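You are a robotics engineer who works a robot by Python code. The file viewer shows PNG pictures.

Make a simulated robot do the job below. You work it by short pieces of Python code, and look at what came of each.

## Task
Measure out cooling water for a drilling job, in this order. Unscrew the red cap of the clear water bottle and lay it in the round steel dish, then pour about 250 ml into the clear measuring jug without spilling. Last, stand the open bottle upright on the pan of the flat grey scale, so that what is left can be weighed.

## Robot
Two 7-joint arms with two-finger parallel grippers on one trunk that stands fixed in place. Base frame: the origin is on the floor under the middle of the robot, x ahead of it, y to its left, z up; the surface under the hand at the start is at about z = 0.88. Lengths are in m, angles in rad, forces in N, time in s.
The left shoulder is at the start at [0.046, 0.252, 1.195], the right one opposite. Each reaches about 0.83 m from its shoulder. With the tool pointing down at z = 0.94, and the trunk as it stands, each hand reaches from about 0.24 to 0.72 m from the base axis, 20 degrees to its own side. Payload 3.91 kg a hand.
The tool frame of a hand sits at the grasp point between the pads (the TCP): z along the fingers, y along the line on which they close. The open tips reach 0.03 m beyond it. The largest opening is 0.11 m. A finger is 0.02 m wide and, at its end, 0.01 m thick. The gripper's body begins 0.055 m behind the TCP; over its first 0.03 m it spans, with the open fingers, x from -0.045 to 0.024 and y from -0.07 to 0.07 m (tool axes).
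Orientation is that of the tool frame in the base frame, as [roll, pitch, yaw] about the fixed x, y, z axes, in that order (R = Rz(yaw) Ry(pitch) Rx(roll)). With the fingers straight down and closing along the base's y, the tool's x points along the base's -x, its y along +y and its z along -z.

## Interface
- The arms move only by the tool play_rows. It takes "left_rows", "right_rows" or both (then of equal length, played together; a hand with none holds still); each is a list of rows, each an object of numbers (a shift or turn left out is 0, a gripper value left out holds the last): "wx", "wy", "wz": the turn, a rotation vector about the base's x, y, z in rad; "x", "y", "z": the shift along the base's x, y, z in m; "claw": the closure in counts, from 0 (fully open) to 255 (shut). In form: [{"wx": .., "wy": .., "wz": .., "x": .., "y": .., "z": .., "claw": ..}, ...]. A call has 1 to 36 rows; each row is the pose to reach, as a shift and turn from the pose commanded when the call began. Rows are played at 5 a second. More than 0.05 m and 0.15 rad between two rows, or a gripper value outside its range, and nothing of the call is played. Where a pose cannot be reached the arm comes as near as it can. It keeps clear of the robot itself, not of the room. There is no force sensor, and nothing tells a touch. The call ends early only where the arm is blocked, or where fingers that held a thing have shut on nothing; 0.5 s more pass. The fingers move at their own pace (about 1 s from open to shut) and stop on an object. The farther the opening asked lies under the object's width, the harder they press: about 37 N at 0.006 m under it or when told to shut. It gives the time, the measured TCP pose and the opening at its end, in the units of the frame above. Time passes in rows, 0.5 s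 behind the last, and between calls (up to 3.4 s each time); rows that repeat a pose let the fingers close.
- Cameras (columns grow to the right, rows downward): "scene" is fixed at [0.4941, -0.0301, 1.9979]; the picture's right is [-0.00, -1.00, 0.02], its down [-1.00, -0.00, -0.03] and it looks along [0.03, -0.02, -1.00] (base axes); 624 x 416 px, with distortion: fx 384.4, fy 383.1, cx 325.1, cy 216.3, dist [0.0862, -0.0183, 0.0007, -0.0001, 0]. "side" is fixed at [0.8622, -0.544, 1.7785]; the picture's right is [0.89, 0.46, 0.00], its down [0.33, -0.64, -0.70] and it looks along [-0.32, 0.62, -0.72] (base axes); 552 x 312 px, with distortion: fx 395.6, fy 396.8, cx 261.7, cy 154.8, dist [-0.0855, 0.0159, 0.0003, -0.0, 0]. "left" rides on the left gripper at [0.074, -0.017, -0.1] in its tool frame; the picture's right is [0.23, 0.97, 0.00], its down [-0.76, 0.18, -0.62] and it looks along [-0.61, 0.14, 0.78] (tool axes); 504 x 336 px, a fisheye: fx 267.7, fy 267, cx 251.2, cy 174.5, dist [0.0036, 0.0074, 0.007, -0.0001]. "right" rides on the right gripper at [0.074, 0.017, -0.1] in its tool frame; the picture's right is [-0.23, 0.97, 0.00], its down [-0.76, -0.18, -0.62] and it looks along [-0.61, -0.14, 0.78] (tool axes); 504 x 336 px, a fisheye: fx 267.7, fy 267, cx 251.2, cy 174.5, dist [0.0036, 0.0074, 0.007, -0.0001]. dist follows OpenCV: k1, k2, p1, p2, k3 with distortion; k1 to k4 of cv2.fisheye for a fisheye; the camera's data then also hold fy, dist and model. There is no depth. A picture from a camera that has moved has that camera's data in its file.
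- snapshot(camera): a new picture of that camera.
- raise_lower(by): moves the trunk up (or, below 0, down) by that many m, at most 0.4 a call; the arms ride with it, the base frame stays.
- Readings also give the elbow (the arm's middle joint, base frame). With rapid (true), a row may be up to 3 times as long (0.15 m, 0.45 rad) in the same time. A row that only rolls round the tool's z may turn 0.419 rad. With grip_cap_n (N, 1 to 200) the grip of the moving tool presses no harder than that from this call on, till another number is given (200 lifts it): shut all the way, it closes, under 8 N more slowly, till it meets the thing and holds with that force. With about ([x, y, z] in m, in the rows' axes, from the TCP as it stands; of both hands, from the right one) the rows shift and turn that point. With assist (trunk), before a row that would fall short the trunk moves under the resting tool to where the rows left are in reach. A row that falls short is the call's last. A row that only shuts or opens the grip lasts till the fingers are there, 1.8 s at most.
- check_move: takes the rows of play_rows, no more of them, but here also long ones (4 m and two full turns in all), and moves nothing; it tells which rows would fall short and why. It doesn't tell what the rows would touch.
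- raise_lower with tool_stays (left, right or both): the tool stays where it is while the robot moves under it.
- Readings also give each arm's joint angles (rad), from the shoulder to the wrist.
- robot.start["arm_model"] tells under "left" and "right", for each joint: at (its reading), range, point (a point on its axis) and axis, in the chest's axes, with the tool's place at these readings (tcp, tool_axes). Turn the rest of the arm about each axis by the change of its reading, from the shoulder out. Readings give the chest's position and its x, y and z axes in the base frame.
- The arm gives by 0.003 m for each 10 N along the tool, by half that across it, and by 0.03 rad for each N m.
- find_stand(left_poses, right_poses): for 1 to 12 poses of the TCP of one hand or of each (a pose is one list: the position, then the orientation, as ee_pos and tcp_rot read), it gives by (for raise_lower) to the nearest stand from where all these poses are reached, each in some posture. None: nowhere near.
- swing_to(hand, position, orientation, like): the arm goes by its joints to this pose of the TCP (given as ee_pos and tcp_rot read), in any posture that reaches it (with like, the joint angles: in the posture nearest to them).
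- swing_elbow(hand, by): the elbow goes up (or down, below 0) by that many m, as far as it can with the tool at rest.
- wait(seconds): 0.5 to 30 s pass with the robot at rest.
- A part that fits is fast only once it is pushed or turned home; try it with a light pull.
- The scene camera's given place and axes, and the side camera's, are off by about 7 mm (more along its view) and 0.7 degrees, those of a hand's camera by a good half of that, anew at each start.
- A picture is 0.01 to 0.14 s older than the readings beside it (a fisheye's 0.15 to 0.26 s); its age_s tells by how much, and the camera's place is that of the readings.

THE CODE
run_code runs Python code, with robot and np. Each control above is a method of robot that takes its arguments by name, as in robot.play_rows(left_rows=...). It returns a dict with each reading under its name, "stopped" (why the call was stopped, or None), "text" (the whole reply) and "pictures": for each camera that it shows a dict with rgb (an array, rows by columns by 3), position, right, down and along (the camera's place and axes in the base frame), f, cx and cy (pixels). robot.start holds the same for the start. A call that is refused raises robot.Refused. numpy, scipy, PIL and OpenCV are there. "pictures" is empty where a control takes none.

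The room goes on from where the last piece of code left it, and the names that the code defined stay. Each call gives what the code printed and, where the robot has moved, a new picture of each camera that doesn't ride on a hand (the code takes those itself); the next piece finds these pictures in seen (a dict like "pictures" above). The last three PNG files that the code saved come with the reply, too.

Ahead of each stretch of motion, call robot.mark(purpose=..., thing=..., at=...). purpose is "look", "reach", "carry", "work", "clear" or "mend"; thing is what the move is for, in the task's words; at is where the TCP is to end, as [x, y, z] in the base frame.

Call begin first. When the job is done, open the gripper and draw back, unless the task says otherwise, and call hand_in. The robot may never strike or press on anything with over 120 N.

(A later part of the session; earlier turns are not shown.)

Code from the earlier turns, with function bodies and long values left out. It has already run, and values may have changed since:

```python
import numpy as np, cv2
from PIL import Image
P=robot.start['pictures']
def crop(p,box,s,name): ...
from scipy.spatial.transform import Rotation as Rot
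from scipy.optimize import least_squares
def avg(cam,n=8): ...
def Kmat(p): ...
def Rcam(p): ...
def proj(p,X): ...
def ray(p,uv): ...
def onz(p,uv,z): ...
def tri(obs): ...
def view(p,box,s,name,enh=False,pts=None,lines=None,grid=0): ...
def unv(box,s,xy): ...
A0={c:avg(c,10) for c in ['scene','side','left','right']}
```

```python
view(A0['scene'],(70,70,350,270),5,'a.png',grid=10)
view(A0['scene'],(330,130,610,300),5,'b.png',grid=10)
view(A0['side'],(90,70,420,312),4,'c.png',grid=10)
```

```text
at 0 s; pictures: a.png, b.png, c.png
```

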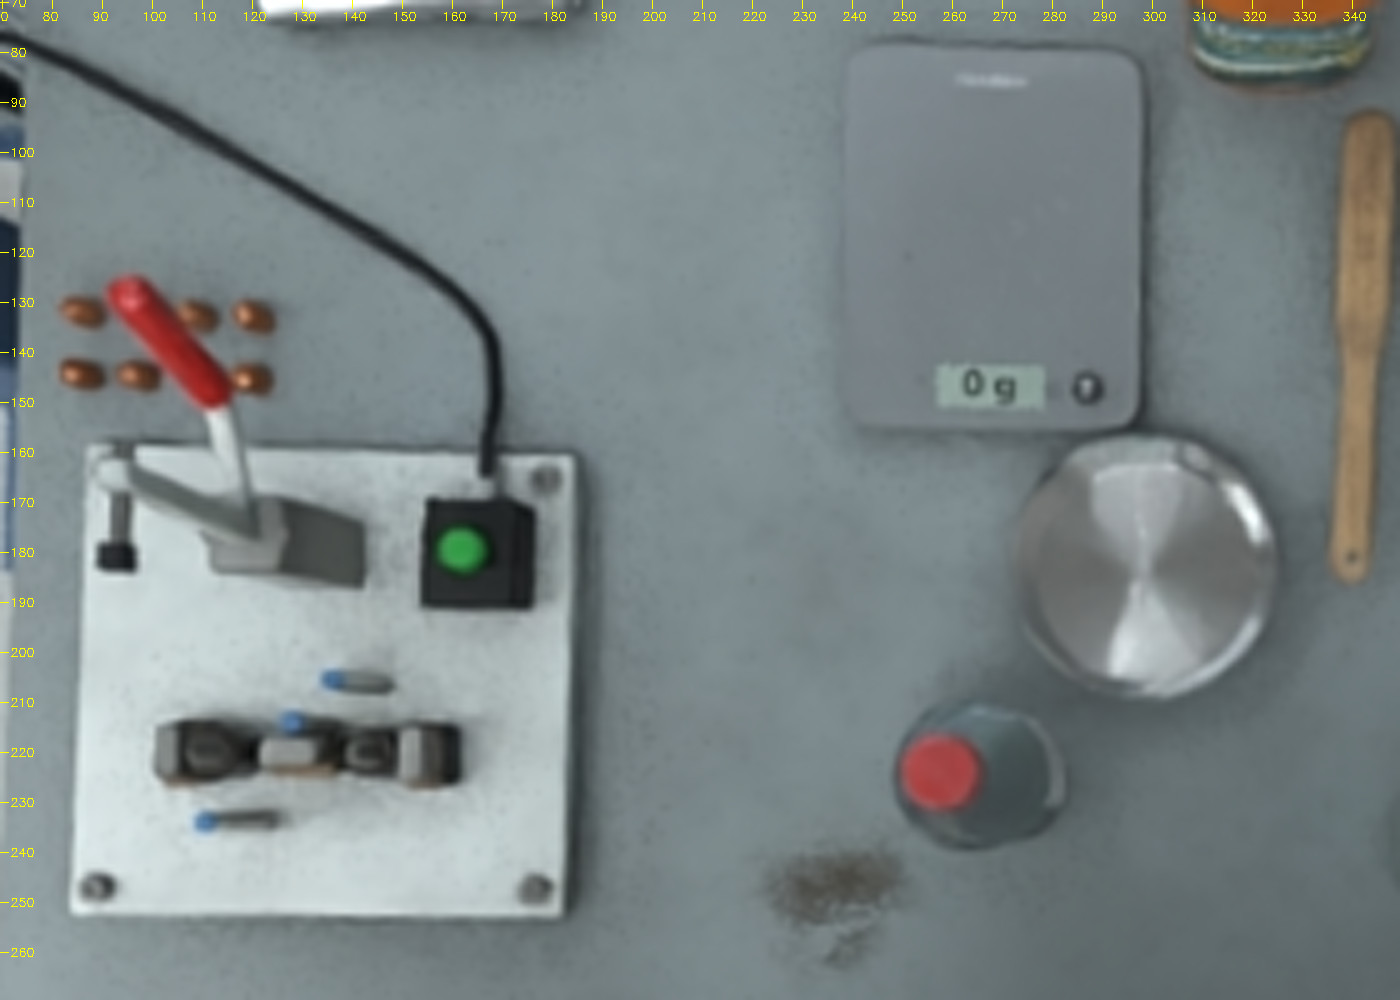

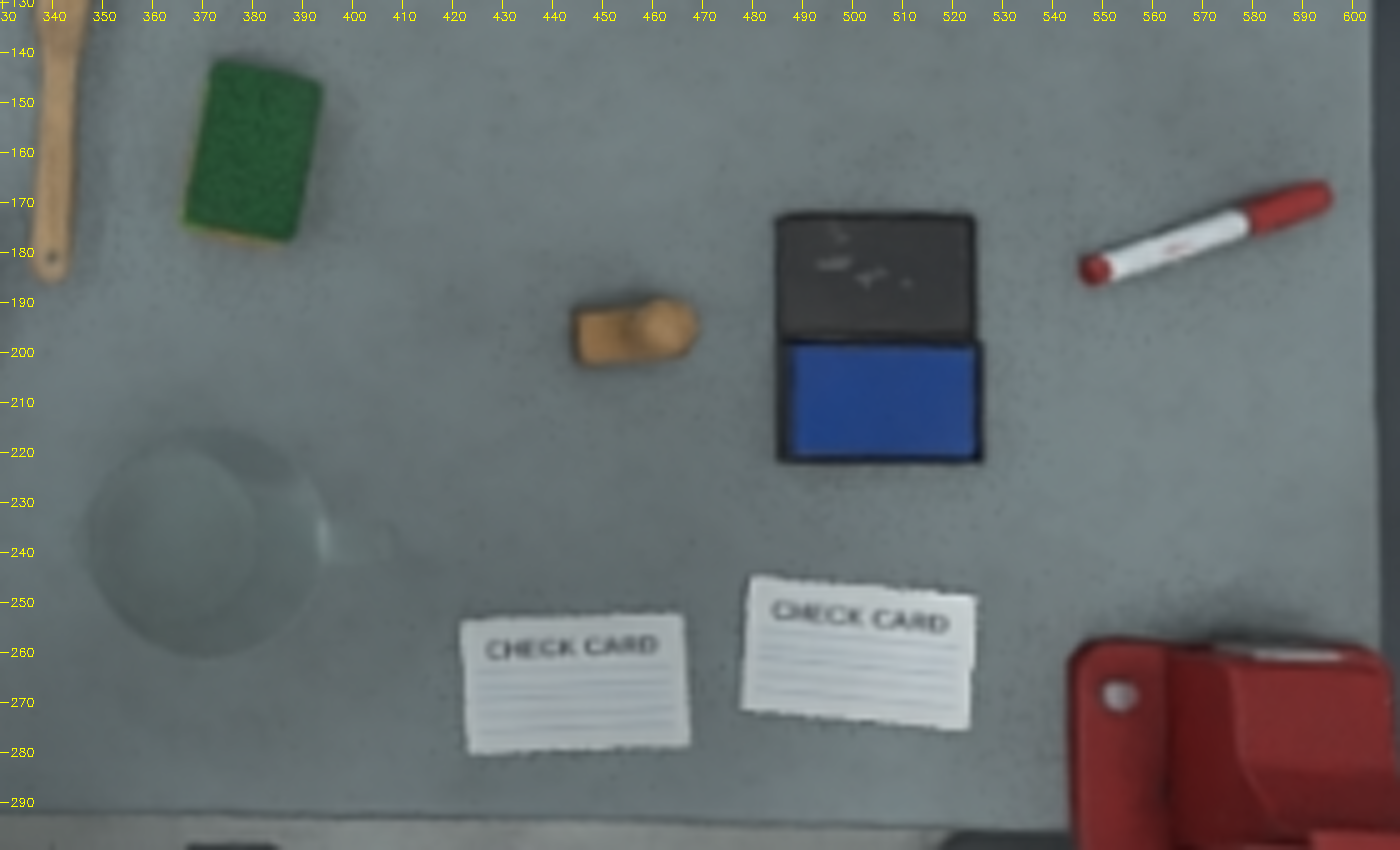

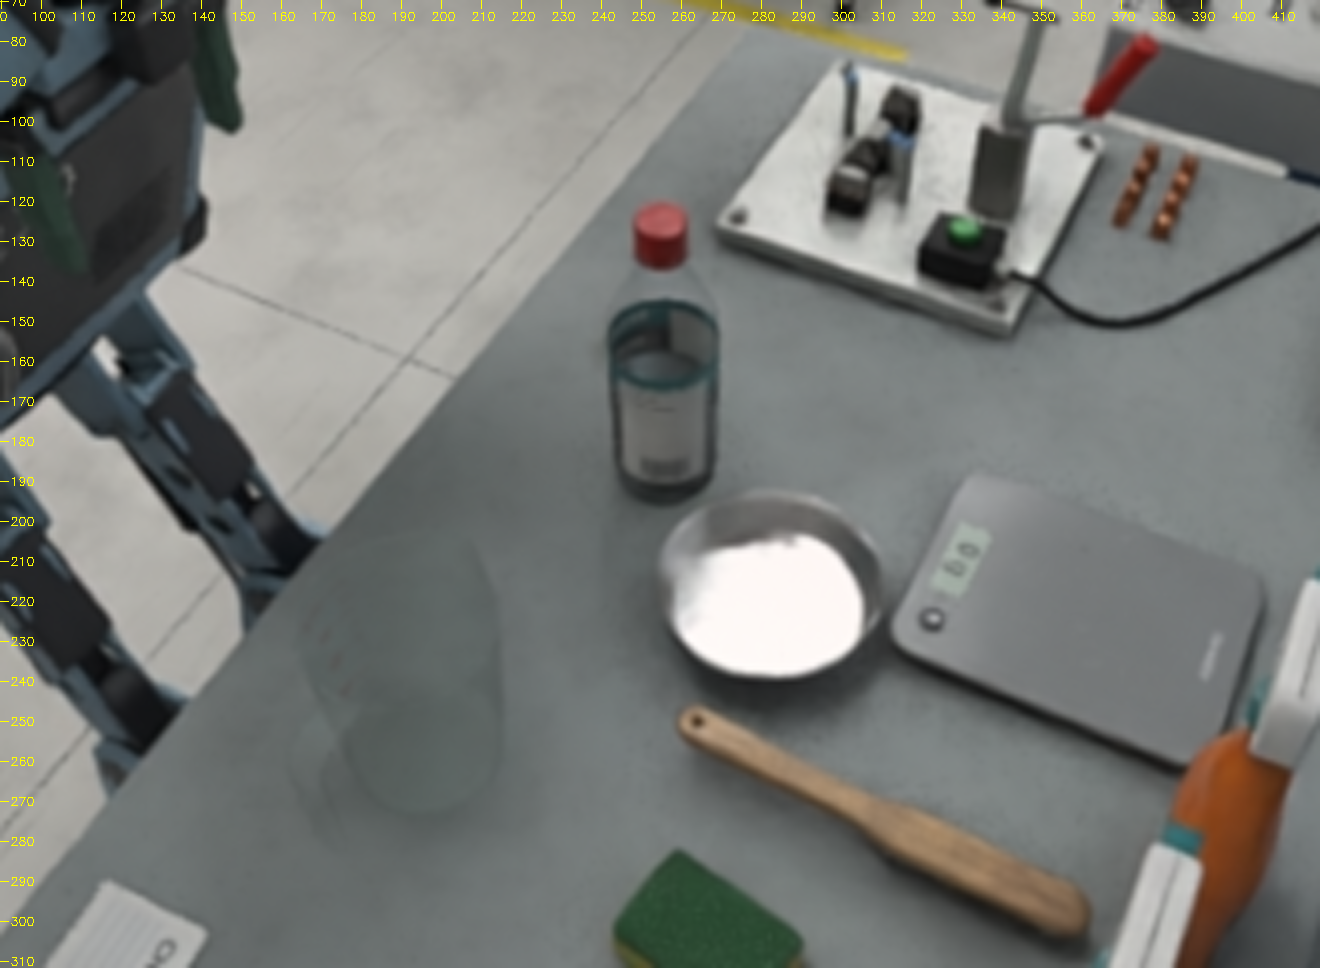

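```python
sa=lambda x,y:unv((70,70),5,(x,y)); sb=lambda x,y:unv((330,130),5,(x,y)); sd=lambda x,y:unv((90,70),4,(x,y)); h3=lambda x,y:unv((0,0),3,(x,y))
LM={
'green':{'scene':sa(462,549),'side':sd(964,229),'left':h3(965,650),'right':h3(1433,413)},
'scr_nr':{'scene':sa(535,888),'side':sd(738,215),'left':h3(1013,433),'right':h3(1419,189)},
'scr_fr':{'scene':sa(545,479),'side':sd(996,302),'left':h3(908,647),'right':h3(1375,438)},
'scr_nl':{'scene':sa(97,886),'left':h3(1246,495)},
'hole':{'scene':sa(1352,557),'side':sd(697,721),'right':h3(890,494)},
'knob':{'scene':sa(1087,387),'side':sd(932,619),'right':h3(1074,548),'left':unv((170,115),10,(175,968))},
'logo':{'scene':sa(992,80),'side':sd(1211,657)},
'cap':{'scene':sa(939,772),'side':unv((225,112),12,(362,155)),'right':unv((350,70),10,(869,918))},
'c1_nl':{'scene':sb(469,754),'side':sd(105,880),'left':h3(121,162),'right':h3(459,220)},
'c1_fl':{'scene':sb(460,621),'side':sd(208,932),'left':h3(132,254),'right':h3(503,316)},
'c1_fr':{'scene':sb(683,613),'left':h3(28,254),'right':h3(361,367)},
'c1_nr':{'scene':sb(691,745),'left':h3(12,168),'right':h3(317,283)},
'c2_nl':{'scene':sb(740,709),'right':h3(299,320)},
'c2_fl':{'scene':sb(751,575),'right':h3(333,403)},
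'c2_fr':{'scene':sb(976,596),'right':h3(221,432)},
'c2_nr':{'scene':sb(969,730),'right':h3(183,355)},
}
for k,o in LM.items():
    X,e=tri([(A0[c],o[c]) for c in o]); print(k,X.round(4),e)
def adj(p,d):
    q=dict(p); R=Rot.from_rotvec(d[3:]).as_matrix()
    q['position']=p['position']+d[:3]
    for k in('right','down','along'): q[k]=R@p[k]
    return q
cams=['scene','side','left','right']; names=list(LM)
X0=np.array([tri([(A0[c],o[c]) for c in o])[0] for o in LM.values()])
def res(x):
    r=[];C={}
    for i,c in enumerate(cams):
        d=x[6*i:6*i+6];C[c]=adj(A0[c],d); s=1 if i<2 else .55
        r+=list(d[:3]/(.005*s))+list(d[3:]/(.008*s))
    X=x[24:-1].reshape(-1,3); zt=x[-1]
    for j,k in enumerate(names):
        for c,uv in LM[k].items(): r+=list((proj(C[c],X[j])[0]-uv)/.45)
        if k[0]=='c' and k[2]=='_': r.append((X[j,2]-zt)/.0005)
    r.append((zt-.88)/.01)
    return np.array(r)
s=least_squares(res,np.r_[np.zeros(24),X0.ravel(),.88]); x=s.x
print('cost',s.cost,len(s.fun),'zt',x[-1])
C0={c:adj(A0[c],x[6*i:6*i+6]) for i,c in enumerate(cams)}; D0={c:x[6*i:6*i+6] for i,c in enumerate(cams)}
for c in cams: print(c,D0[c].round(4))
for k,o in LM.items():
    X,e=tri([(C0[c],o[c]) for c in o]); print(k,X.round(4),e)
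cov=np.linalg.inv(s.jac.T@s.jac); sdv=np.sqrt(np.diag(cov)); print(sdv[24+3*7:24+3*8],sdv[-1])
```

```text
green [0.6307 0.3869 0.9417] [array([0.9, 0. ]), array([0.2, 1.2]), array([-0.5,  0.2]), array([ 2.4, -0.5])]
scr_nr [0.4459 0.3588 0.9032] [array([ 1.4, -0.1]), array([0.2, 1.3]), array([0.1, 0.9]), array([ 2.5, -1.1])]
scr_fr [0.6738 0.3565 0.9063] [array([0.8, 0.4]), array([0.4, 1.3]), array([-0.6,  0.6]), array([ 2.2, -0.7])]
scr_nl [0.4481 0.5984 0.895 ] [array([-0.1,  0. ]), array([-0.1,  0. ])]
hole [ 0.6319 -0.0931  0.9205] [array([ 0.1, -0.2]), array([-1.7,  1.4]), array([2.2, 0.7])]
knob [0.7323 0.0564 0.9035] [array([ 0.3, -0.6]), array([-0.9,  0.9]), array([ 1.6, -0.7]), array([-0.4,  0.6])]
logo [0.9062 0.1116 0.9061] [array([-0.3, -0.6]), array([-0.7,  0.1])]
cap [0.5089 0.1038 1.1284] [array([ 0.7, -0.9]), array([-0.4,  0.2]), array([ 1.6, -0.8])]
c1_nl [ 0.3568 -0.3333  0.8887] [array([ 0.1, -2.8]), array([-1.4, -0.4]), array([-1.6,  0. ]), array([ 1.6, -3.1])]
c1_fl [ 0.432  -0.3297  0.8896] [array([ 0.3, -2.5]), array([-1.7, -0.6]), array([-0.9,  0.5]), array([ 1.3, -2.8])]
c1_fr [ 0.4355 -0.4511  0.8964] [array([-0.7, -1.9]), array([-2.3, -0.1]), array([ 0.9, -2.3])]
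c1_nr [ 0.3618 -0.4544  0.8954] [array([-0.7, -2.3]), array([-2.4,  0.1]), array([ 0.6, -3. ])]
c2_nl [ 0.3807 -0.4706  0.9229] [array([-0.8, -0.7]), array([-1.2, -0.3])]
c2_fl [ 0.4534 -0.4827  0.9149] [array([-0.3, -0.2]), array([-0.5, -0.1])]
c2_fr [ 0.4441 -0.6027  0.9163] [array([-1. , -0.9]), array([-1.3, -0.3])]
c2_nr [ 0.3709 -0.5964  0.9165] [array([-1.2, -1.2]), array([-1.6, -0.5])]
cost 26.663882174892994 129 zt 0.8850244307434837
scene [ 0.0014  0.0006 -0.0053 -0.0027 -0.0038  0.0133]
side [ 0.0005 -0.004   0.0025 -0.0033 -0.0005 -0.0027]
left [ 0.0016  0.001   0.0007 -0.0036  0.0007 -0.0013]
right [-0.0022  0.     -0.0003  0.0066  0.0007  0.0009]
green [0.6309 0.3866 0.9405] [array([ 0.1, -0.4]), array([-0.1, -0.1]), array([-0.1, -0.3]), array([ 0.2, -0. ])]
scr_nr [0.4461 0.3572 0.9029] [array([0., 0.]), array([-0.1,  0.2]), array([0.2, 0.3]), array([ 0. , -0.1])]
scr_fr [0.6745 0.3566 0.9046] [array([0.3, 0.1]), array([ 0.2, -0. ]), array([-0. ,  0.1]), array([ 0.1, -0.3])]
scr_nl [0.4456 0.5876 0.9029] [array([-0.3,  0.2]), array([-0.3,  0. ])]
hole [ 0.635  -0.0926  0.9133] [array([-0.3,  1. ]), array([-0.1,  1.1]), array([0.8, 1.1])]
knob [0.7349 0.0568 0.9001] [array([ 0.5, -0.1]), array([-0.1, -0.2]), array([-0.1,  0.1]), array([ 0.5, -0. ])]
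logo [0.911  0.115  0.8942] [array([-0., -0.]), array([-0.,  0.])]
cap [0.5098 0.104  1.1259] [array([-0.3, -0. ]), array([ 0. , -0.4]), array([-1. , -0.1])]
c1_nl [ 0.3592 -0.3365  0.8844] [array([-0.2, -0.3]), array([0.2, 0. ]), array([-0.4, -0.1]), array([-0. , -0.4])]
c1_fl [ 0.4348 -0.3327  0.8852] [array([ 0.3, -0.2]), array([ 0. , -0.2]), array([0.2, 0.2]), array([-0.2, -0.4])]
c1_fr [ 0.4412 -0.4581  0.8861] [array([-0.1, -0.1]), array([-0.1, -0.3]), array([0.1, 0.3])]
c1_nr [ 0.3665 -0.4621  0.8847] [array([-0.2, -0.2]), array([-0.1, -0. ]), array([-0.3, -0.1])]
c2_nl [ 0.3875 -0.4887  0.8885] [array([-0.1, -0.1]), array([-0.1, -0. ])]
c2_fl [ 0.4629 -0.4984  0.8843] [array([0.3, 0.2]), array([0.4, 0.1])]
c2_fr [ 0.4537 -0.6223  0.8865] [array([0., 0.]), array([0., 0.])]
c2_nr [ 0.3779 -0.6181  0.8841] [array([-0.1, -0.1]), array([-0.1, -0. ])]
[0.00240416 0.00245732 0.00298647] 0.003817315957487133
at 0 s; pictures: none, as the robot has not moved
```

```python
def circ(c,r,n=72):
    a=np.linspace(0,2*np.pi,n,endpoint=False); return np.c_[c[0]+r*np.cos(a),c[1]+r*np.sin(a),np.full(n,c[2])]
def cdist(p,c,r,uvs):
    q=proj(p,circ(c,r,720)); m=q.mean(0); out=[]
    for uv in uvs:
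        d=np.linalg.norm(q-uv,axis=1); i=d.argmin(); t=q[(i+1)%720]-q[i-1]; t/=np.linalg.norm(t); n=np.array([t[1],-t[0]])
        out.append((uv-q[i])@n)
    return out
def fitcirc(obs,x0,zfix=None):
    def f(x):
        r=[]
        for p,uvs in obs: r+=cdist(p,x[:3],x[3],uvs)
        if zfix is not None: r.append((x[2]-zfix)*1e4)
        return np.array(r)
    s=least_squares(f,x0,diff_step=1e-4,x_scale=.01); return s.x.round(4),np.sqrt(np.mean(s.fun**2)).round(2)
js=lambda L:[unv((330,200),12,q) for q in L]; jd=lambda L:[unv((150,185),10,q) for q in L]; jr=lambda L:[unv((180,65),9,q) for q in L]
rim=fitcirc([(C0['scene'],js([(500,186),(640,222),(740,305),(755,570),(660,685),(500,741),(340,690),(245,580),(250,325),(350,228)])),
 (C0['side'],jd([(140,440),(165,335),(260,228),(360,190),(643,400),(590,540),(450,608),(320,615),(200,565)])),
 (C0['right'],jr([(620,376),(480,398),(800,412),(900,495),(350,480),(296,620),(335,780),(430,900),(800,905),(890,820)]))],[.46,-.16,1.02,.06]);print('rim',rim)
bot=fitcirc([(C0['scene'],js([(430,233),(560,300),(620,440),(570,580),(425,645)])),
 (C0['side'],jd([(255,710),(300,815),(450,885),(580,840),(648,730)])),
 (C0['right'],jr([(630,155),(510,185),(750,195),(805,260),(440,265)]))],[.46,-.16,.885,.045]);print('bot',bot)
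bs=lambda L:[unv((225,112),12,q) for q in L]; bl=lambda L:[unv((170,115),10,q) for q in L]; br=lambda L:[unv((350,70),10,q) for q in L]
lab=fitcirc([(C0['side'],bs([(370,394),(270,418),(207,490),(470,420),(535,495),(370,632),(280,612),(460,610)])),
 (C0['left'],bl([(178,650),(220,745),(320,805),(420,817),(520,790),(598,700),(380,487),(280,500),(500,525)])),
 (C0['right'],br([(727,510),(700,620),(625,708),(700,425),(500,385),(420,440),(378,520)]))],[.51,.104,1.03,.035]);print('labeltop',lab)
capt=fitcirc([(C0['side'],bs([(362,100),(280,158),(444,158),(362,211)])),(C0['scene'],[sa(939,734),sa(939,810),sa(901,772),sa(978,772)]),
 (C0['right'],br([(945,885),(925,955),(880,997),(890,838),(830,860),(797,900)]))],[.51,.104,1.126,.017]);print('captop',capt)
dish=fitcirc([(C0['scene'],[sa(1148,435),sa(1278,565),sa(1148,699),sa(1017,565),sa(1240,473),sa(1240,658),sa(1055,658)]),
 (C0['side'],[sd(772,492),sd(659,580),sd(884,580),sd(772,677),sd(692,518),sd(852,520)]),
 (C0['right'],[h3(946,480),h3(970,530),h3(1020,550),h3(975,412)])],[.62,.02,.92,.07]);print('dish',dish)
bx,by=.510,.104
L=[circ((bx,by,z),r,40) for z,r in [(1.126,.0175),(1.098,.0175),(lab[0][2],lab[0][3]),(.885,.033)]]
view(C0['side'],(225,112,290,202),12,'a.png',enh=(0.5,99.5),lines=L)
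view(C0['left'],(170,115,260,225),10,'b.png',enh=(.5,99.5),lines=L)
view(C0['right'],(350,70,460,180),10,'c.png',enh=(.5,99.5),lines=L)
for q in [(845,45),(1145,52),(1140,430),(842,425),(990,387)]: print(onz(C0['scene'],sa(*q),.899).round(3))
```

```text
rim (array([ 0.4802, -0.1671,  1.0242,  0.0592]), np.float64(0.57))
bot (array([ 0.4799, -0.1676,  0.8857,  0.0494]), np.float64(0.73))
labeltop (array([0.5103, 0.1018, 1.0215, 0.0383]), np.float64(0.4))
captop (array([0.5107, 0.1025, 1.1278, 0.0167]), np.float64(0.37))
dish (array([0.6311, 0.0222, 0.9198, 0.0745]), np.float64(0.63))
[0.926 0.197 0.899]
[0.927 0.028 0.899]
[0.711 0.028 0.899]
[0.71  0.196 0.899]
[0.734 0.113 0.899]
at 0 s; pictures: a.png, b.png, c.png
```

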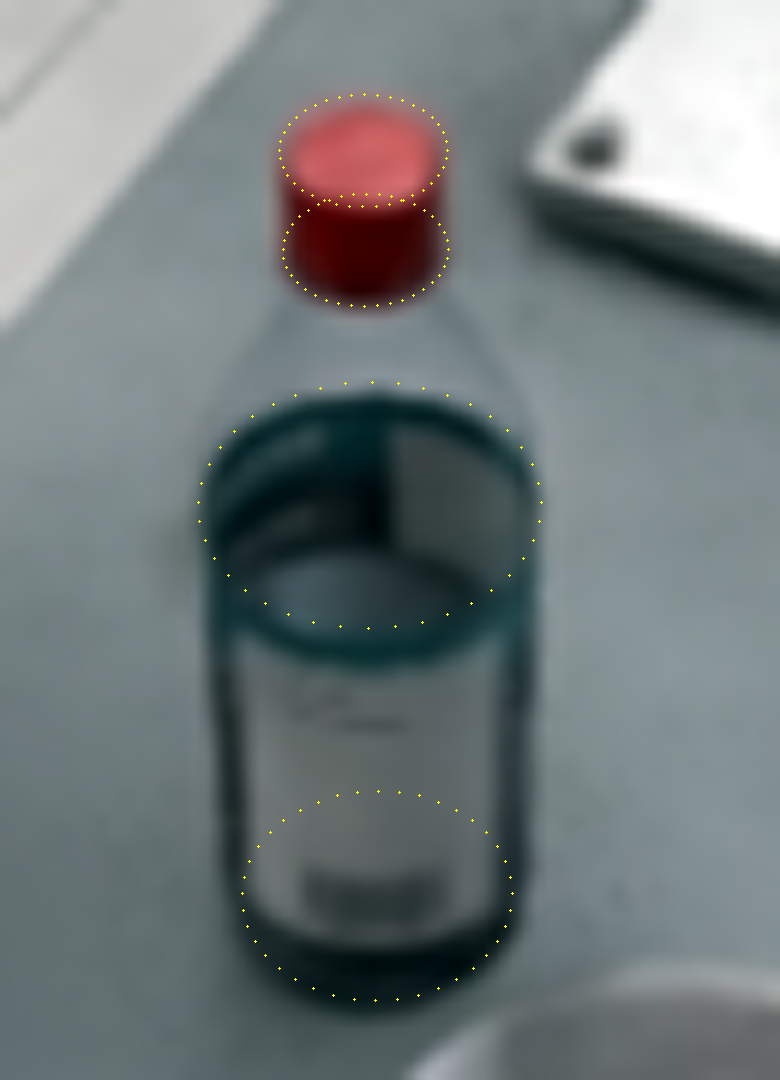

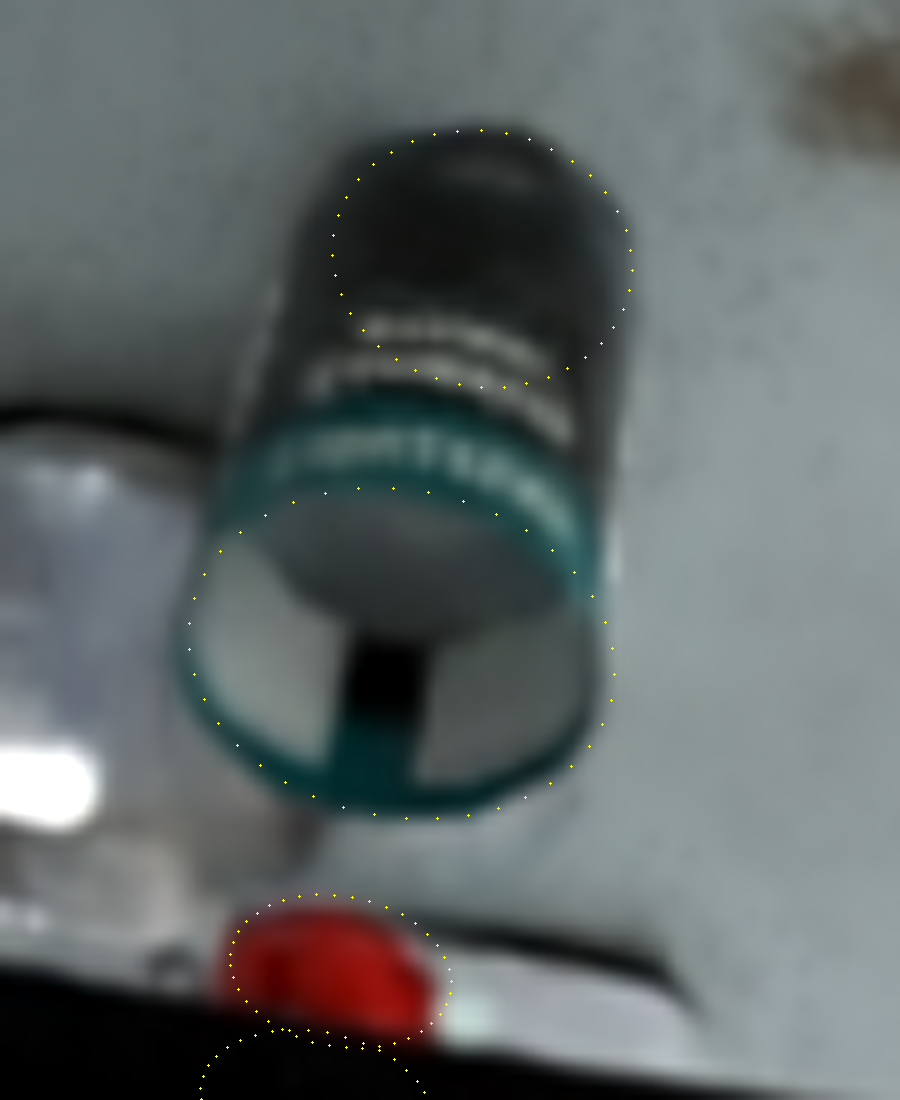

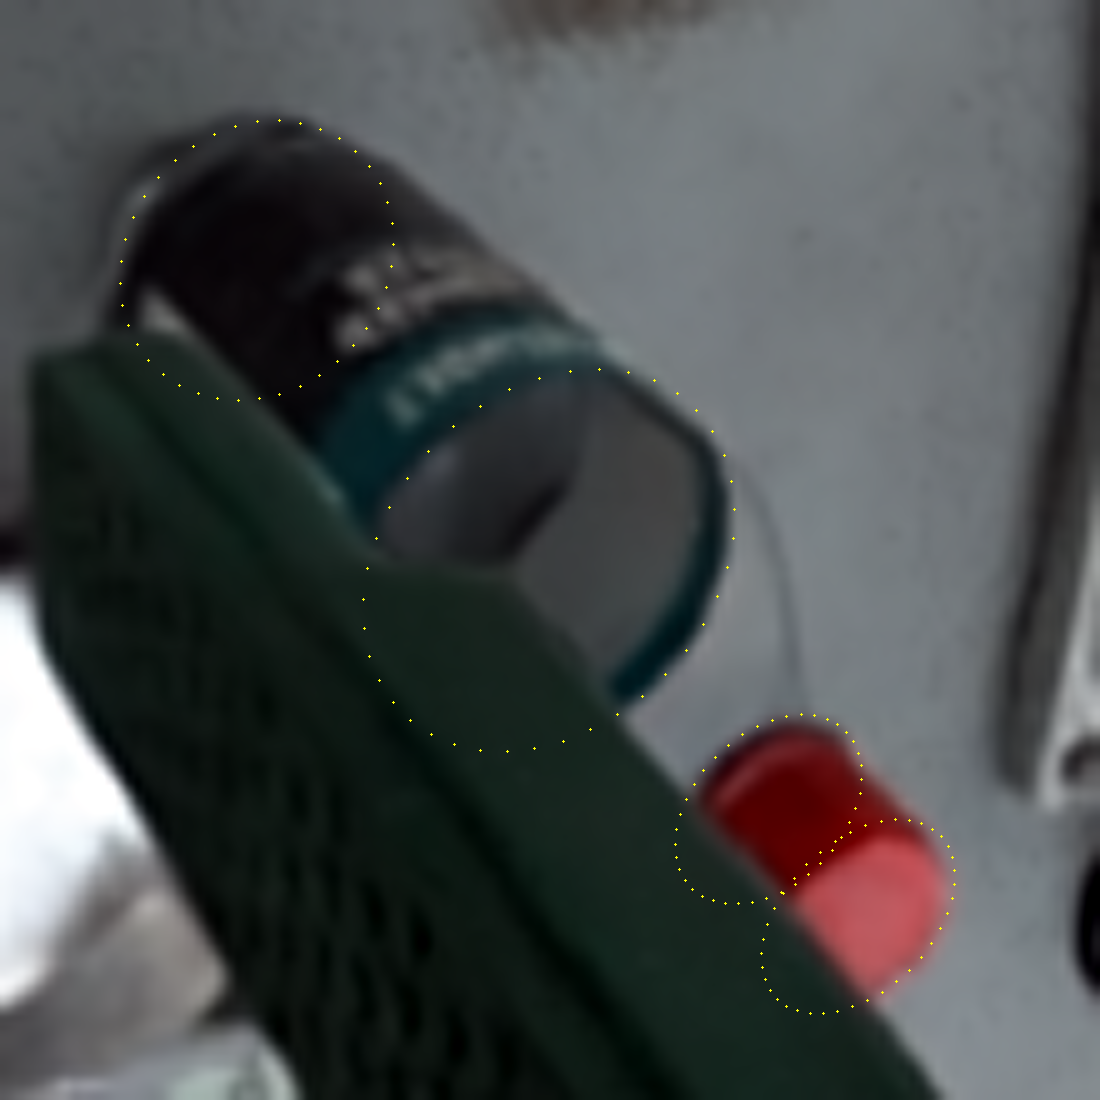

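```python
AM=robot.start['arm_model']
chestP=np.array(robot.start['chest position']); chestR=np.array(robot.start['chest axes']).T
def fk(h,q,cp=None,cr=None):
    cp=chestP if cp is None else cp; cr=chestR if cr is None else cr
    m=AM[h]; R=np.eye(3); t=np.zeros(3); pts=[]
    for i in range(7):
        a=np.array(m['axis'][i]); a=a/np.linalg.norm(a); p=np.array(m['point'][i])
        pts.append(cp+cr@(R@p+t))
        Ri=cv2.Rodrigues(a*(q[i]-m['at'][i]))[0]
        t=R@(p-Ri@p)+t; R=R@Ri
    return cp+cr@(R@np.array(m['tcp'])+t), cr@R@np.array(m['tool_axes']).T, np.array(pts)
for h in('left','right'):
    p,R,pts=fk(h,AM[h]['at']); print(p.round(4),R.round(3),pts.round(3))
def ik(h,p,R,q0,w=0.002,cp=None,cr=None):
    rg=np.array(AM[h]['range'])
    def f(q):
        a,b,_=fk(h,q,cp,cr); return np.r_[a-p,.3*Rot.from_matrix(b@R.T).as_rotvec(),w*(q-q0)]
    s=least_squares(f,np.clip(q0,rg[:,0]+.021,rg[:,1]-.021),bounds=(rg[:,0]+.02,rg[:,1]-.02),max_nfev=60)
    return s.x,np.linalg.norm(s.fun[:6])
def side_R(az,pitch,up):
    az,pitch=np.radians([az,pitch])
    z=np.array([np.cos(az)*np.cos(pitch),np.sin(az)*np.cos(pitch),-np.sin(pitch)])
    y=np.array([-np.sin(az),np.cos(az),0])*(-1 if up else 1)
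    return np.c_[np.cross(y,z),y,z]
rpy=lambda R:[float(v) for v in Rot.from_matrix(R).as_euler('xyz')]
qL0=np.array(AM['left']['at']); qR0=np.array(AM['right']['at'])
for up in (0,1):
  for az in (0,-20,-40):
    for pitch in (0,20):
        R=side_R(az,pitch,up)
        best=[]
        for q0 in (qL0,[.6,.6,-.5,1.6,0,0,0],[.6,.6,-.5,1.6,0,0,2],[.6,.6,-.5,1.6,0,0,-2]):
            q,e=ik('left',np.array([.51,.102,.99]),R,np.array(q0,float))
            if e<1e-3: best.append((q.round(2).tolist(),fk('left',q)[2][3].round(2).tolist()))
        print(up,az,pitch,best[:2])
```

```text
[0.2714 0.1254 1.2827] [[-1.    -0.     0.   ]
 [-0.     1.    -0.001]
 [-0.    -0.001 -1.   ]] [[0.047 0.181 1.195]
 [0.047 0.251 1.195]
 [0.124 0.302 1.231]
 [0.312 0.399 1.334]
 [0.315 0.313 1.391]
 [0.271 0.126 1.473]
 [0.271 0.126 1.418]]
[ 0.3413 -0.1336  1.2913] [[-1.     0.001 -0.   ]
 [ 0.001  1.     0.001]
 [ 0.     0.001 -1.   ]] [[ 0.047 -0.183  1.195]
 [ 0.047 -0.253  1.195]
 [ 0.123 -0.306  1.232]
 [ 0.309 -0.404  1.337]
 [ 0.336 -0.323  1.394]
 [ 0.341 -0.134  1.481]
 [ 0.341 -0.134  1.426]]
0 0 0 [([0.21, -0.36, -0.26, 2.09, -0.52, -0.44, 0.08], [0.03, 0.13, 0.89]), ([0.59, 0.31, -0.79, 2.09, -0.86, -1.02, 1.05], [0.14, 0.33, 0.88])]
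0 0 20 [([2.29, 0.21, -2.45, 2.18, -2.84, 1.5, -0.68], [0.36, 0.3, 1.29]), ([0.42, -0.17, -0.41, 2.18, -0.5, -1.12, 0.25], [0.1, 0.18, 0.87])]
0 -20 0 [([0.37, 0.15, -0.38, 2.14, -0.07, -0.53, 0.21], [0.08, 0.29, 0.86]), ([0.69, 0.58, -0.84, 2.14, -0.58, -0.73, 1.14], [0.16, 0.42, 0.93])]
0 -20 20 [([0.57, 0.25, -0.48, 2.22, 0.03, -1.09, 0.32], [0.14, 0.32, 0.88]), ([1.0, 0.68, -1.02, 2.22, -0.04, -1.09, 1.01], [0.22, 0.44, 0.98])]
0 -40 0 [([0.61, 0.62, -0.62, 2.07, -2.84, 0.3, -2.78], [0.14, 0.43, 0.93]), ([0.6, 0.6, -0.6, 2.07, 0.36, -0.3, 0.29], [0.14, 0.42, 0.92])]
0 -40 20 [([1.15, 0.87, -1.14, 2.15, -2.84, 0.63, -2.31], [0.22, 0.49, 1.04]), ([0.77, 0.63, -0.64, 2.15, 0.54, -0.8, 0.28], [0.18, 0.43, 0.95])]
1 0 0 [([0.81, 0.47, -1.05, 2.09, -0.81, -1.23, -1.88], [0.2, 0.38, 0.92]), ([0.42, 0.11, -0.58, 2.09, -0.85, -0.81, -2.32], [0.09, 0.27, 0.86])]
1 0 20 [([2.28, 0.21, -2.45, 2.18, -2.84, 1.5, 2.46], [0.36, 0.3, 1.29]), ([1.21, 0.56, -1.29, 2.18, -0.21, -1.55, -1.81], [0.28, 0.4, 1.01])]
1 -20 0 [([0.25, -0.38, -0.04, 2.14, -2.62, 0.68, -0.83], [0.04, 0.13, 0.88]), ([0.9, 0.7, -1.11, 2.14, -0.65, -0.86, -1.74], [0.2, 0.45, 0.97])]
1 -20 20 [([1.26, 0.76, -1.32, 2.22, -0.06, -1.1, -1.88], [0.26, 0.46, 1.04]), ([0.41, -0.18, -0.2, 2.22, 0.08, -1.12, 2.9], [0.1, 0.18, 0.87])]
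1 -40 0 [([0.37, -0.08, -0.03, 2.07, -2.18, 0.85, -0.85], [0.08, 0.22, 0.86]), ([1.03, 0.86, -1.17, 2.07, -0.7, -0.4, -1.5], [0.2, 0.49, 1.02])]
1 -40 20 [([0.52, 0.1, -0.18, 2.15, -2.53, 1.14, -0.34], [0.13, 0.28, 0.87]), ([1.54, 0.92, -1.59, 2.15, 0.04, -0.59, -1.85], [0.26, 0.5, 1.11])]
at 0 s; pictures: none, as the robot has not moved
```

```python
CMD={h:(np.array(robot.start[h+'_ee_pos']),Rot.from_euler('xyz',robot.start[h+'_tcp_rot']).as_matrix()) for h in('left','right')}
def mkrows(h,poses,base=None):
    p0,R0=base or CMD[h]; out=[]
    for ps in poses:
        p,R=ps[0],ps[1]; w=Rot.from_matrix(R@R0.T).as_rotvec(); d=np.array(p)-p0
        r=dict(x=float(d[0]),y=float(d[1]),z=float(d[2]),wx=float(w[0]),wy=float(w[1]),wz=float(w[2]))
        if len(ps)>2 and ps[2] is not None: r['claw']=float(ps[2])
        out.append(r)
    return out
B=np.array([.5105,.102]); J=np.array([.480,-.167]); S=np.array([.82,.112])
for up,az,pitch in [(0,-20,15),(0,-30,25),(1,-20,10)]:
    R=side_R(az,pitch,up); g=np.r_[B,.99]; a=np.array([np.cos(np.radians(az)),np.sin(np.radians(az)),0])
    d=np.array([a[1],-a[0],0])
    Rp=lambda t:Rot.from_rotvec(a*np.radians(t)).as_matrix()@R
    pp=np.r_[J,1.07]-d*.15
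    Rs=side_R(-10,pitch,up)
    poses=[(g-.11*R[:,2]+[0,0,.03],R),(g,R),(g+[0,0,.03],R),(pp-[0,0,.03],Rp(50)),(pp,Rp(100)),(pp-[0,0,.03],Rp(50)),(g+[0,0,.07],R),(np.r_[S,1.05],Rs),(np.r_[S,1.005],Rs)]
    r=robot.check_move(left_rows=mkrows('left',poses)); print(up,az,pitch,r['text'])
    print(robot.find_stand(left_poses=[list(map(float,p))+rpy(R) for p,R in poses])['text'])
```

```text
0 -20 15 left hand would fall short: row 1, 2, 3, 4, 7, 8, 9 (row 1: the arm would meet the robot's body; short by 0.195 m and 0.977 rad; another posture of the arm reaches the last pose; with assist the robot looks for a place from which the rows are in reach)
by: None
0 -30 25 left hand would fall short: row 1, 2, 4, 5 (row 1: joint 4 at its end (1 is at the shoulder); short by 0.128 m and 0.611 rad; another posture of the arm reaches the last pose; with assist the robot looks for a place from which the rows are in reach)
by: -0.3
1 -20 10 left hand would fall short: row 1, 2, 3, 4, 5, 6, 7, 8, 9 (row 1: joint 4 at its end (1 is at the shoulder); short by 0.144 m and 1.484 rad; another posture of the arm reaches the last pose; with assist the robot looks for a place from which the rows are in reach)
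by: None
at 0 s; pictures: scene, side
```

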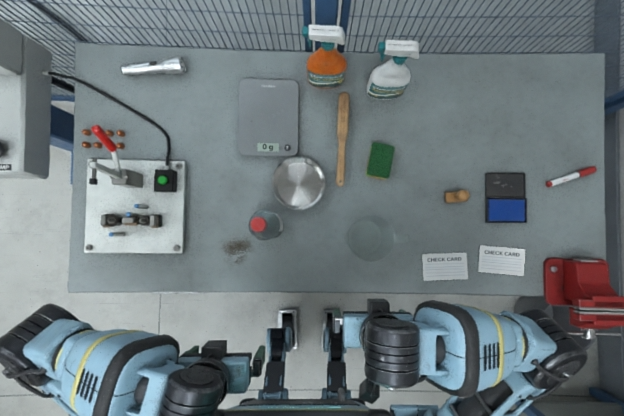

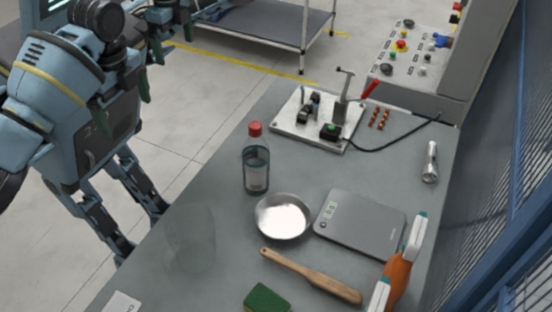

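```python
np.set_printoptions(suppress=True,linewidth=160)
for az in (-40,-50,-55):
    R=side_R(az,10,0); g=np.r_[B,.995]-.004*R[:,2]
    pre=g-.11*R[:,2]+[0,0,.01]
    qp,e=ik('left',pre,R,np.array([.8,.9,-.9,2.2,.3,-.4,.6]))
    qg,e2=ik('left',g,R,qp)
    print(az,pre.round(3),qp.round(2),round(e,4),fk('left',qp)[2][3].round(2),qg.round(2),fk('left',qg)[2][3].round(2))
    for s_ in np.linspace(0,1,11):
        p,Rr,pts=fk('left',qL0+(qp-qL0)*s_)
        tips=[p+Rr@[0,y,.03] for y in(-.06,.06)]
        print('  ',round(s_,1),p.round(3),Rr[:,2].round(2),'tipdist',[round(np.linalg.norm(t[:2]-B),3) for t in tips],'elb',pts[3].round(2))
    print(robot.find_stand(left_poses=[list(map(float,p))+rpy(R) for p in (pre,g)])['text'])
def downR(yaw): return Rot.from_euler('z',yaw).as_matrix()@np.diag([-1.,1,-1])
q=qR0
for yaw in np.arange(0,-4.6,-.5):
    q,e=ik('right',np.r_[B,1.135],downR(yaw),q); print(yaw,q.round(2),round(e,4),fk('right',q)[2][3].round(2))
```

```text
-40 [0.424 0.174 1.025] [ 0.5   1.1  -0.55  2.45  0.19 -0.43  0.8 ] 0.0 [0.1  0.54 1.03] [ 0.82  0.77 -0.81  2.14  0.24 -0.5   0.63] [0.18 0.47 0.98]
   0.0 [0.271 0.125 1.283] [ 0. -0. -1.] tipdist [np.float64(0.242), np.float64(0.253)] elb [0.31 0.4  1.33]
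   0.1 [0.254 0.101 1.258] [-0.28 -0.25 -0.93] tipdist [np.float64(0.26), np.float64(0.284)] elb [0.32 0.42 1.28]
   0.2 [0.239 0.081 1.254] [-0.51 -0.47 -0.72] tipdist [np.float64(0.27), np.float64(0.318)] elb [0.32 0.43 1.23]
   0.3 [0.237 0.067 1.263] [-0.63 -0.65 -0.43] tipdist [np.float64(0.267), np.float64(0.336)] elb [0.32 0.45 1.18]
   0.4 [0.252 0.06  1.275] [-0.61 -0.79 -0.11] tipdist [np.float64(0.251), np.float64(0.324)] elb [0.3  0.46 1.14]
   0.5 [0.284 0.062 1.28 ] [-0.45 -0.87  0.18] tipdist [np.float64(0.224), np.float64(0.279)] elb [0.27 0.48 1.1 ]
   0.6 [0.328 0.071 1.269] [-0.19 -0.91  0.36] tipdist [np.float64(0.191), np.float64(0.207)] elb [0.24 0.49 1.07]
   0.7 [0.374 0.088 1.237] [ 0.12 -0.9   0.42] tipdist [np.float64(0.157), np.float64(0.125)] elb [0.2  0.51 1.05]
   0.8 [0.412 0.112 1.181] [ 0.42 -0.85  0.33] tipdist [np.float64(0.125), np.float64(0.059)] elb [0.17 0.52 1.03]
   0.9 [0.431 0.141 1.108] [ 0.64 -0.76  0.12] tipdist [np.float64(0.103), np.float64(0.058)] elb [0.13 0.53 1.03]
   1.0 [0.425 0.174 1.025] [ 0.75 -0.63 -0.17] tipdist [np.float64(0.102), np.float64(0.102)] elb [0.1  0.54 1.03]
by: 0.0
-50 [0.438 0.188 1.025] [ 0.82  1.28 -0.86  2.31  0.44 -0.11  0.69] 0.0 [0.12 0.56 1.1 ] [ 1.06  0.9  -1.06  2.07  0.45 -0.26  0.59] [0.2  0.5  1.03]
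   0.0 [0.271 0.125 1.283] [ 0. -0. -1.] tipdist [np.float64(0.242), np.float64(0.253)] elb [0.31 0.4  1.33]
   0.1 [0.256 0.111 1.26 ] [-0.28 -0.21 -0.94] tipdist [np.float64(0.255), np.float64(0.284)] elb [0.32 0.42 1.29]
   0.2 [0.244 0.097 1.254] [-0.51 -0.41 -0.76] tipdist [np.float64(0.26), np.float64(0.315)] elb [0.32 0.44 1.25]
   0.3 [0.243 0.087 1.26 ] [-0.64 -0.58 -0.49] tipdist [np.float64(0.256), np.float64(0.329)] elb [0.31 0.46 1.2 ]
   0.4 [0.258 0.081 1.269] [-0.65 -0.73 -0.2 ] tipdist [np.float64(0.24), np.float64(0.317)] elb [0.29 0.48 1.17]
   0.5 [0.288 0.081 1.272] [-0.53 -0.85  0.07] tipdist [np.float64(0.216), np.float64(0.273)] elb [0.26 0.5  1.14]
   0.6 [0.33  0.088 1.26 ] [-0.3  -0.92  0.26] tipdist [np.float64(0.186), np.float64(0.204)] elb [0.24 0.51 1.11]
   0.7 [0.376 0.102 1.23 ] [-0.01 -0.94  0.33] tipdist [np.float64(0.154), np.float64(0.124)] elb [0.21 0.53 1.1 ]
   0.8 [0.415 0.124 1.177] [ 0.27 -0.92  0.27] tipdist [np.float64(0.124), np.float64(0.056)] elb [0.17 0.54 1.09]
   0.9 [0.439 0.153 1.107] [ 0.51 -0.86  0.09] tipdist [np.float64(0.103), np.float64(0.056)] elb [0.14 0.55 1.09]
   1.0 [0.438 0.188 1.025] [ 0.63 -0.75 -0.17] tipdist [np.float64(0.102), np.float64(0.102)] elb [0.12 0.56 1.1 ]
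by: 0.0
-55 [0.446 0.194 1.025] [ 0.45  1.01 -0.31  2.23  1.6  -0.44 -0.58] 0.0002 [0.09 0.53 1.01] [ 0.7   0.64 -0.52  2.02  1.22 -0.58 -0.43] [0.16 0.44 0.94]
   0.0 [0.271 0.125 1.283] [ 0. -0. -1.] tipdist [np.float64(0.242), np.float64(0.253)] elb [0.31 0.4  1.33]
   0.1 [0.232 0.106 1.274] [-0.41 -0.23 -0.88] tipdist [np.float64(0.293), np.float64(0.301)] elb [0.33 0.41 1.28]
   0.2 [0.205 0.096 1.299] [-0.72 -0.41 -0.55] tipdist [np.float64(0.319), np.float64(0.345)] elb [0.33 0.43 1.23]
   0.3 [0.21  0.098 1.342] [-0.84 -0.53 -0.1 ] tipdist [np.float64(0.304), np.float64(0.357)] elb [0.32 0.44 1.18]
   0.4 [0.249 0.111 1.379] [-0.73 -0.6   0.34] tipdist [np.float64(0.251), np.float64(0.323)] elb [0.3  0.46 1.13]
   0.5 [0.316 0.13  1.392] [-0.43 -0.62  0.66] tipdist [np.float64(0.174), np.float64(0.249)] elb [0.28 0.47 1.09]
   0.6 [0.393 0.152 1.367] [-0.03 -0.62  0.78] tipdist [np.float64(0.095), np.float64(0.16)] elb [0.24 0.48 1.06]
   0.7 [0.458 0.171 1.303] [ 0.34 -0.64  0.69] tipdist [np.float64(0.039), np.float64(0.103)] elb [0.21 0.5  1.03]
   0.8 [0.494 0.185 1.213] [ 0.6  -0.67  0.44] tipdist [np.float64(0.028), np.float64(0.107)] elb [0.17 0.51 1.02]
   0.9 [0.49  0.192 1.113] [ 0.67 -0.73  0.12] tipdist [np.float64(0.049), np.float64(0.114)] elb [0.13 0.52 1.01]
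   1.0 [0.446 0.194 1.025] [ 0.57 -0.81 -0.17] tipdist [np.float64(0.102), np.float64(0.102)] elb [0.09 0.53 1.01]
by: 0.0
0.0 [ 2.18 -0.19 -1.53  0.93 -1.37  1.71 -2.  ] 0.0001 [ 0.36 -0.16  1.28]
-0.5 [ 2.19 -0.19 -1.55  0.93 -1.34  1.7  -1.5 ] 0.0 [ 0.36 -0.16  1.28]
-1.0 [ 2.2  -0.19 -1.58  0.93 -1.31  1.68 -1.01] 0.0 [ 0.36 -0.16  1.28]
-1.5 [ 2.22 -0.19 -1.61  0.93 -1.28  1.67 -0.51] 0.0 [ 0.35 -0.16  1.29]
-2.0 [ 2.24 -0.19 -1.65  0.93 -1.24  1.65 -0.02] 0.0 [ 0.35 -0.16  1.29]
-2.5 [ 2.26 -0.19 -1.68  0.93 -1.2   1.63  0.48] 0.0 [ 0.35 -0.16  1.3 ]
-3.0 [ 2.28 -0.19 -1.72  0.93 -1.16  1.61  0.97] 0.0 [ 0.35 -0.16  1.3 ]
-3.5 [ 2.3  -0.2  -1.77  0.93 -1.11  1.58  1.45] 0.0 [ 0.35 -0.16  1.31]
-4.0 [ 2.33 -0.21 -1.82  0.93 -1.06  1.56  1.94] 0.0 [ 0.34 -0.16  1.31]
-4.5 [ 2.36 -0.21 -1.87  0.93 -1.    1.53  2.42] 0.0 [ 0.34 -0.16  1.32]
at 0 s; pictures: scene, side
```

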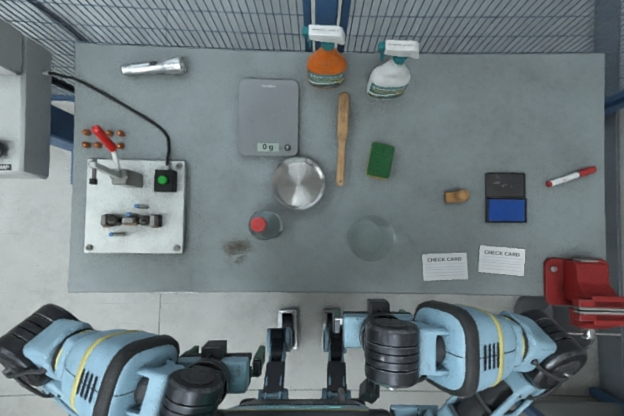

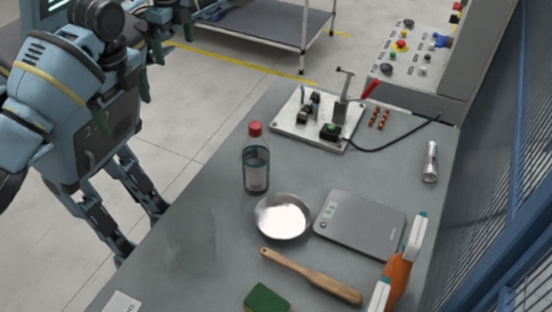

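```python
from scipy.spatial.transform import Slerp
def slerp(R0,R1,s): return Rot.from_rotvec(s*Rot.from_matrix(R1@R0.T).as_rotvec()).as_matrix()@R0
def tiltR(az,t): 
    a=np.array([np.cos(np.radians(az)),np.sin(np.radians(az)),0]); return Rot.from_rotvec(a*np.radians(t)).as_matrix()
def seq(az,pitch,azp):
    R=side_R(az,pitch,0); g=np.r_[B,.995]-.004*R[:,2]; pre=g-.11*R[:,2]+[0,0,.01]
    p0,R0=CMD['left']; w0=p0-.19*R0[:,2]; w1=pre-.19*R[:,2]
    P_=[]
    for s in np.linspace(0,1,13)[1:]:
        Rr=slerp(R0,R,s); w=w0+(w1-w0)*s+np.array([.04,.03,0])*np.sin(np.pi*s); P_.append((w+.19*Rr[:,2],Rr))
    P_+=[(g,R),(g+[0,0,.03],R)]
    Rq=side_R(azp,pitch,0); a=np.array([np.cos(np.radians(azp)),np.sin(np.radians(azp)),0]); d=np.array([a[1],-a[0],0])
    pp=np.r_[J,1.07]-d*.148
    P_+=[(pp-[0,0,.03],tiltR(azp,45)@Rq),(pp,tiltR(azp,80)@Rq),(pp+[0,0,.02],tiltR(azp,103)@Rq),(pp-[0,0,.03],tiltR(azp,45)@Rq),(np.array([.62,.02,1.08]),side_R(-30,pitch,0))]
    Rs=side_R(-12,pitch,0)
    P_+=[(np.r_[S,1.05]-[.01,0,0],Rs),(np.r_[S,1.008]-[.01,0,0],Rs)]
    return P_
for az,pitch,azp in [(-45,10,-35),(-55,10,-45),(-40,10,-30)]:
    P_=seq(az,pitch,azp)
    print(np.array([p for p,R in P_[:13]]).round(2).tolist())
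    r=robot.check_move(left_rows=mkrows('left',P_)); print(az,pitch,azp,r['text'])
print({k:v for k,v in r.items() if k!='pictures'})
```

```text
[[0.3, 0.14, 1.25], [0.34, 0.15, 1.22], [0.36, 0.16, 1.19], [0.39, 0.17, 1.17], [0.41, 0.18, 1.14], [0.43, 0.18, 1.12], [0.44, 0.19, 1.1], [0.45, 0.19, 1.08], [0.45, 0.19, 1.07], [0.45, 0.18, 1.05], [0.44, 0.18, 1.04], [0.43, 0.18, 1.02], [0.51, 0.1, 1.0]]
-45 10 -35 left hand would fall short: row 15, 16, 17, 18, 19, 20, 21 (row 15: joint 5, 7 at its end (1 is at the shoulder); short by 0.095 m and 0.524 rad; another posture of the arm reaches the last pose; with assist the robot looks for a place from which the rows are in reach)
[[0.31, 0.14, 1.25], [0.34, 0.16, 1.22], [0.37, 0.17, 1.19], [0.4, 0.18, 1.17], [0.42, 0.18, 1.14], [0.44, 0.19, 1.12], [0.45, 0.19, 1.1], [0.46, 0.19, 1.09], [0.46, 0.19, 1.07], [0.46, 0.19, 1.05], [0.46, 0.19, 1.04], [0.45, 0.19, 1.02], [0.51, 0.11, 1.0]]
-55 10 -45 left hand would fall short: row 15, 16, 17, 18, 19, 20, 21 (row 15: joint 5, 7 at its end (1 is at the shoulder); short by 0.065 m and 0.314 rad; another posture of the arm reaches the last pose; with assist the robot looks for a place from which the rows are in reach)
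[[0.3, 0.14, 1.25], [0.33, 0.15, 1.22], [0.36, 0.16, 1.19], [0.39, 0.17, 1.16], [0.41, 0.18, 1.14], [0.42, 0.18, 1.12], [0.44, 0.18, 1.1], [0.44, 0.18, 1.08], [0.44, 0.18, 1.07], [0.44, 0.18, 1.05], [0.43, 0.18, 1.04], [0.42, 0.17, 1.02], [0.51, 0.1, 1.0]]
-40 10 -30 left hand would fall short: row 15, 16, 17, 18, 19, 20, 21 (row 15: joint 5, 7 at its end (1 is at the shoulder); short by 0.109 m and 0.646 rad; another posture of the arm reaches the last pose; with assist the robot looks for a place from which the rows are in reach)
{'stopped': None, 'text': 'left hand would fall short: row 15, 16, 17, 18, 19, 20, 21 (row 15: joint 5, 7 at its end (1 is at the shoulder); short by 0.109 m and 0.646 rad; another posture of the arm reaches the last pose; with assist the robot looks for a place from which the rows are in reach)', 'left hand would fall short': 'row 15, 16, 17, 18, 19, 20, 21 (row 15: joint 5, 7 at its end (1 is at the shoulder); short by 0.109 m and 0.646 rad; another posture of the arm reaches the last pose; with assist the robot looks for a place from which the rows are in reach)'}
at 0 s; pictures: scene, side
```

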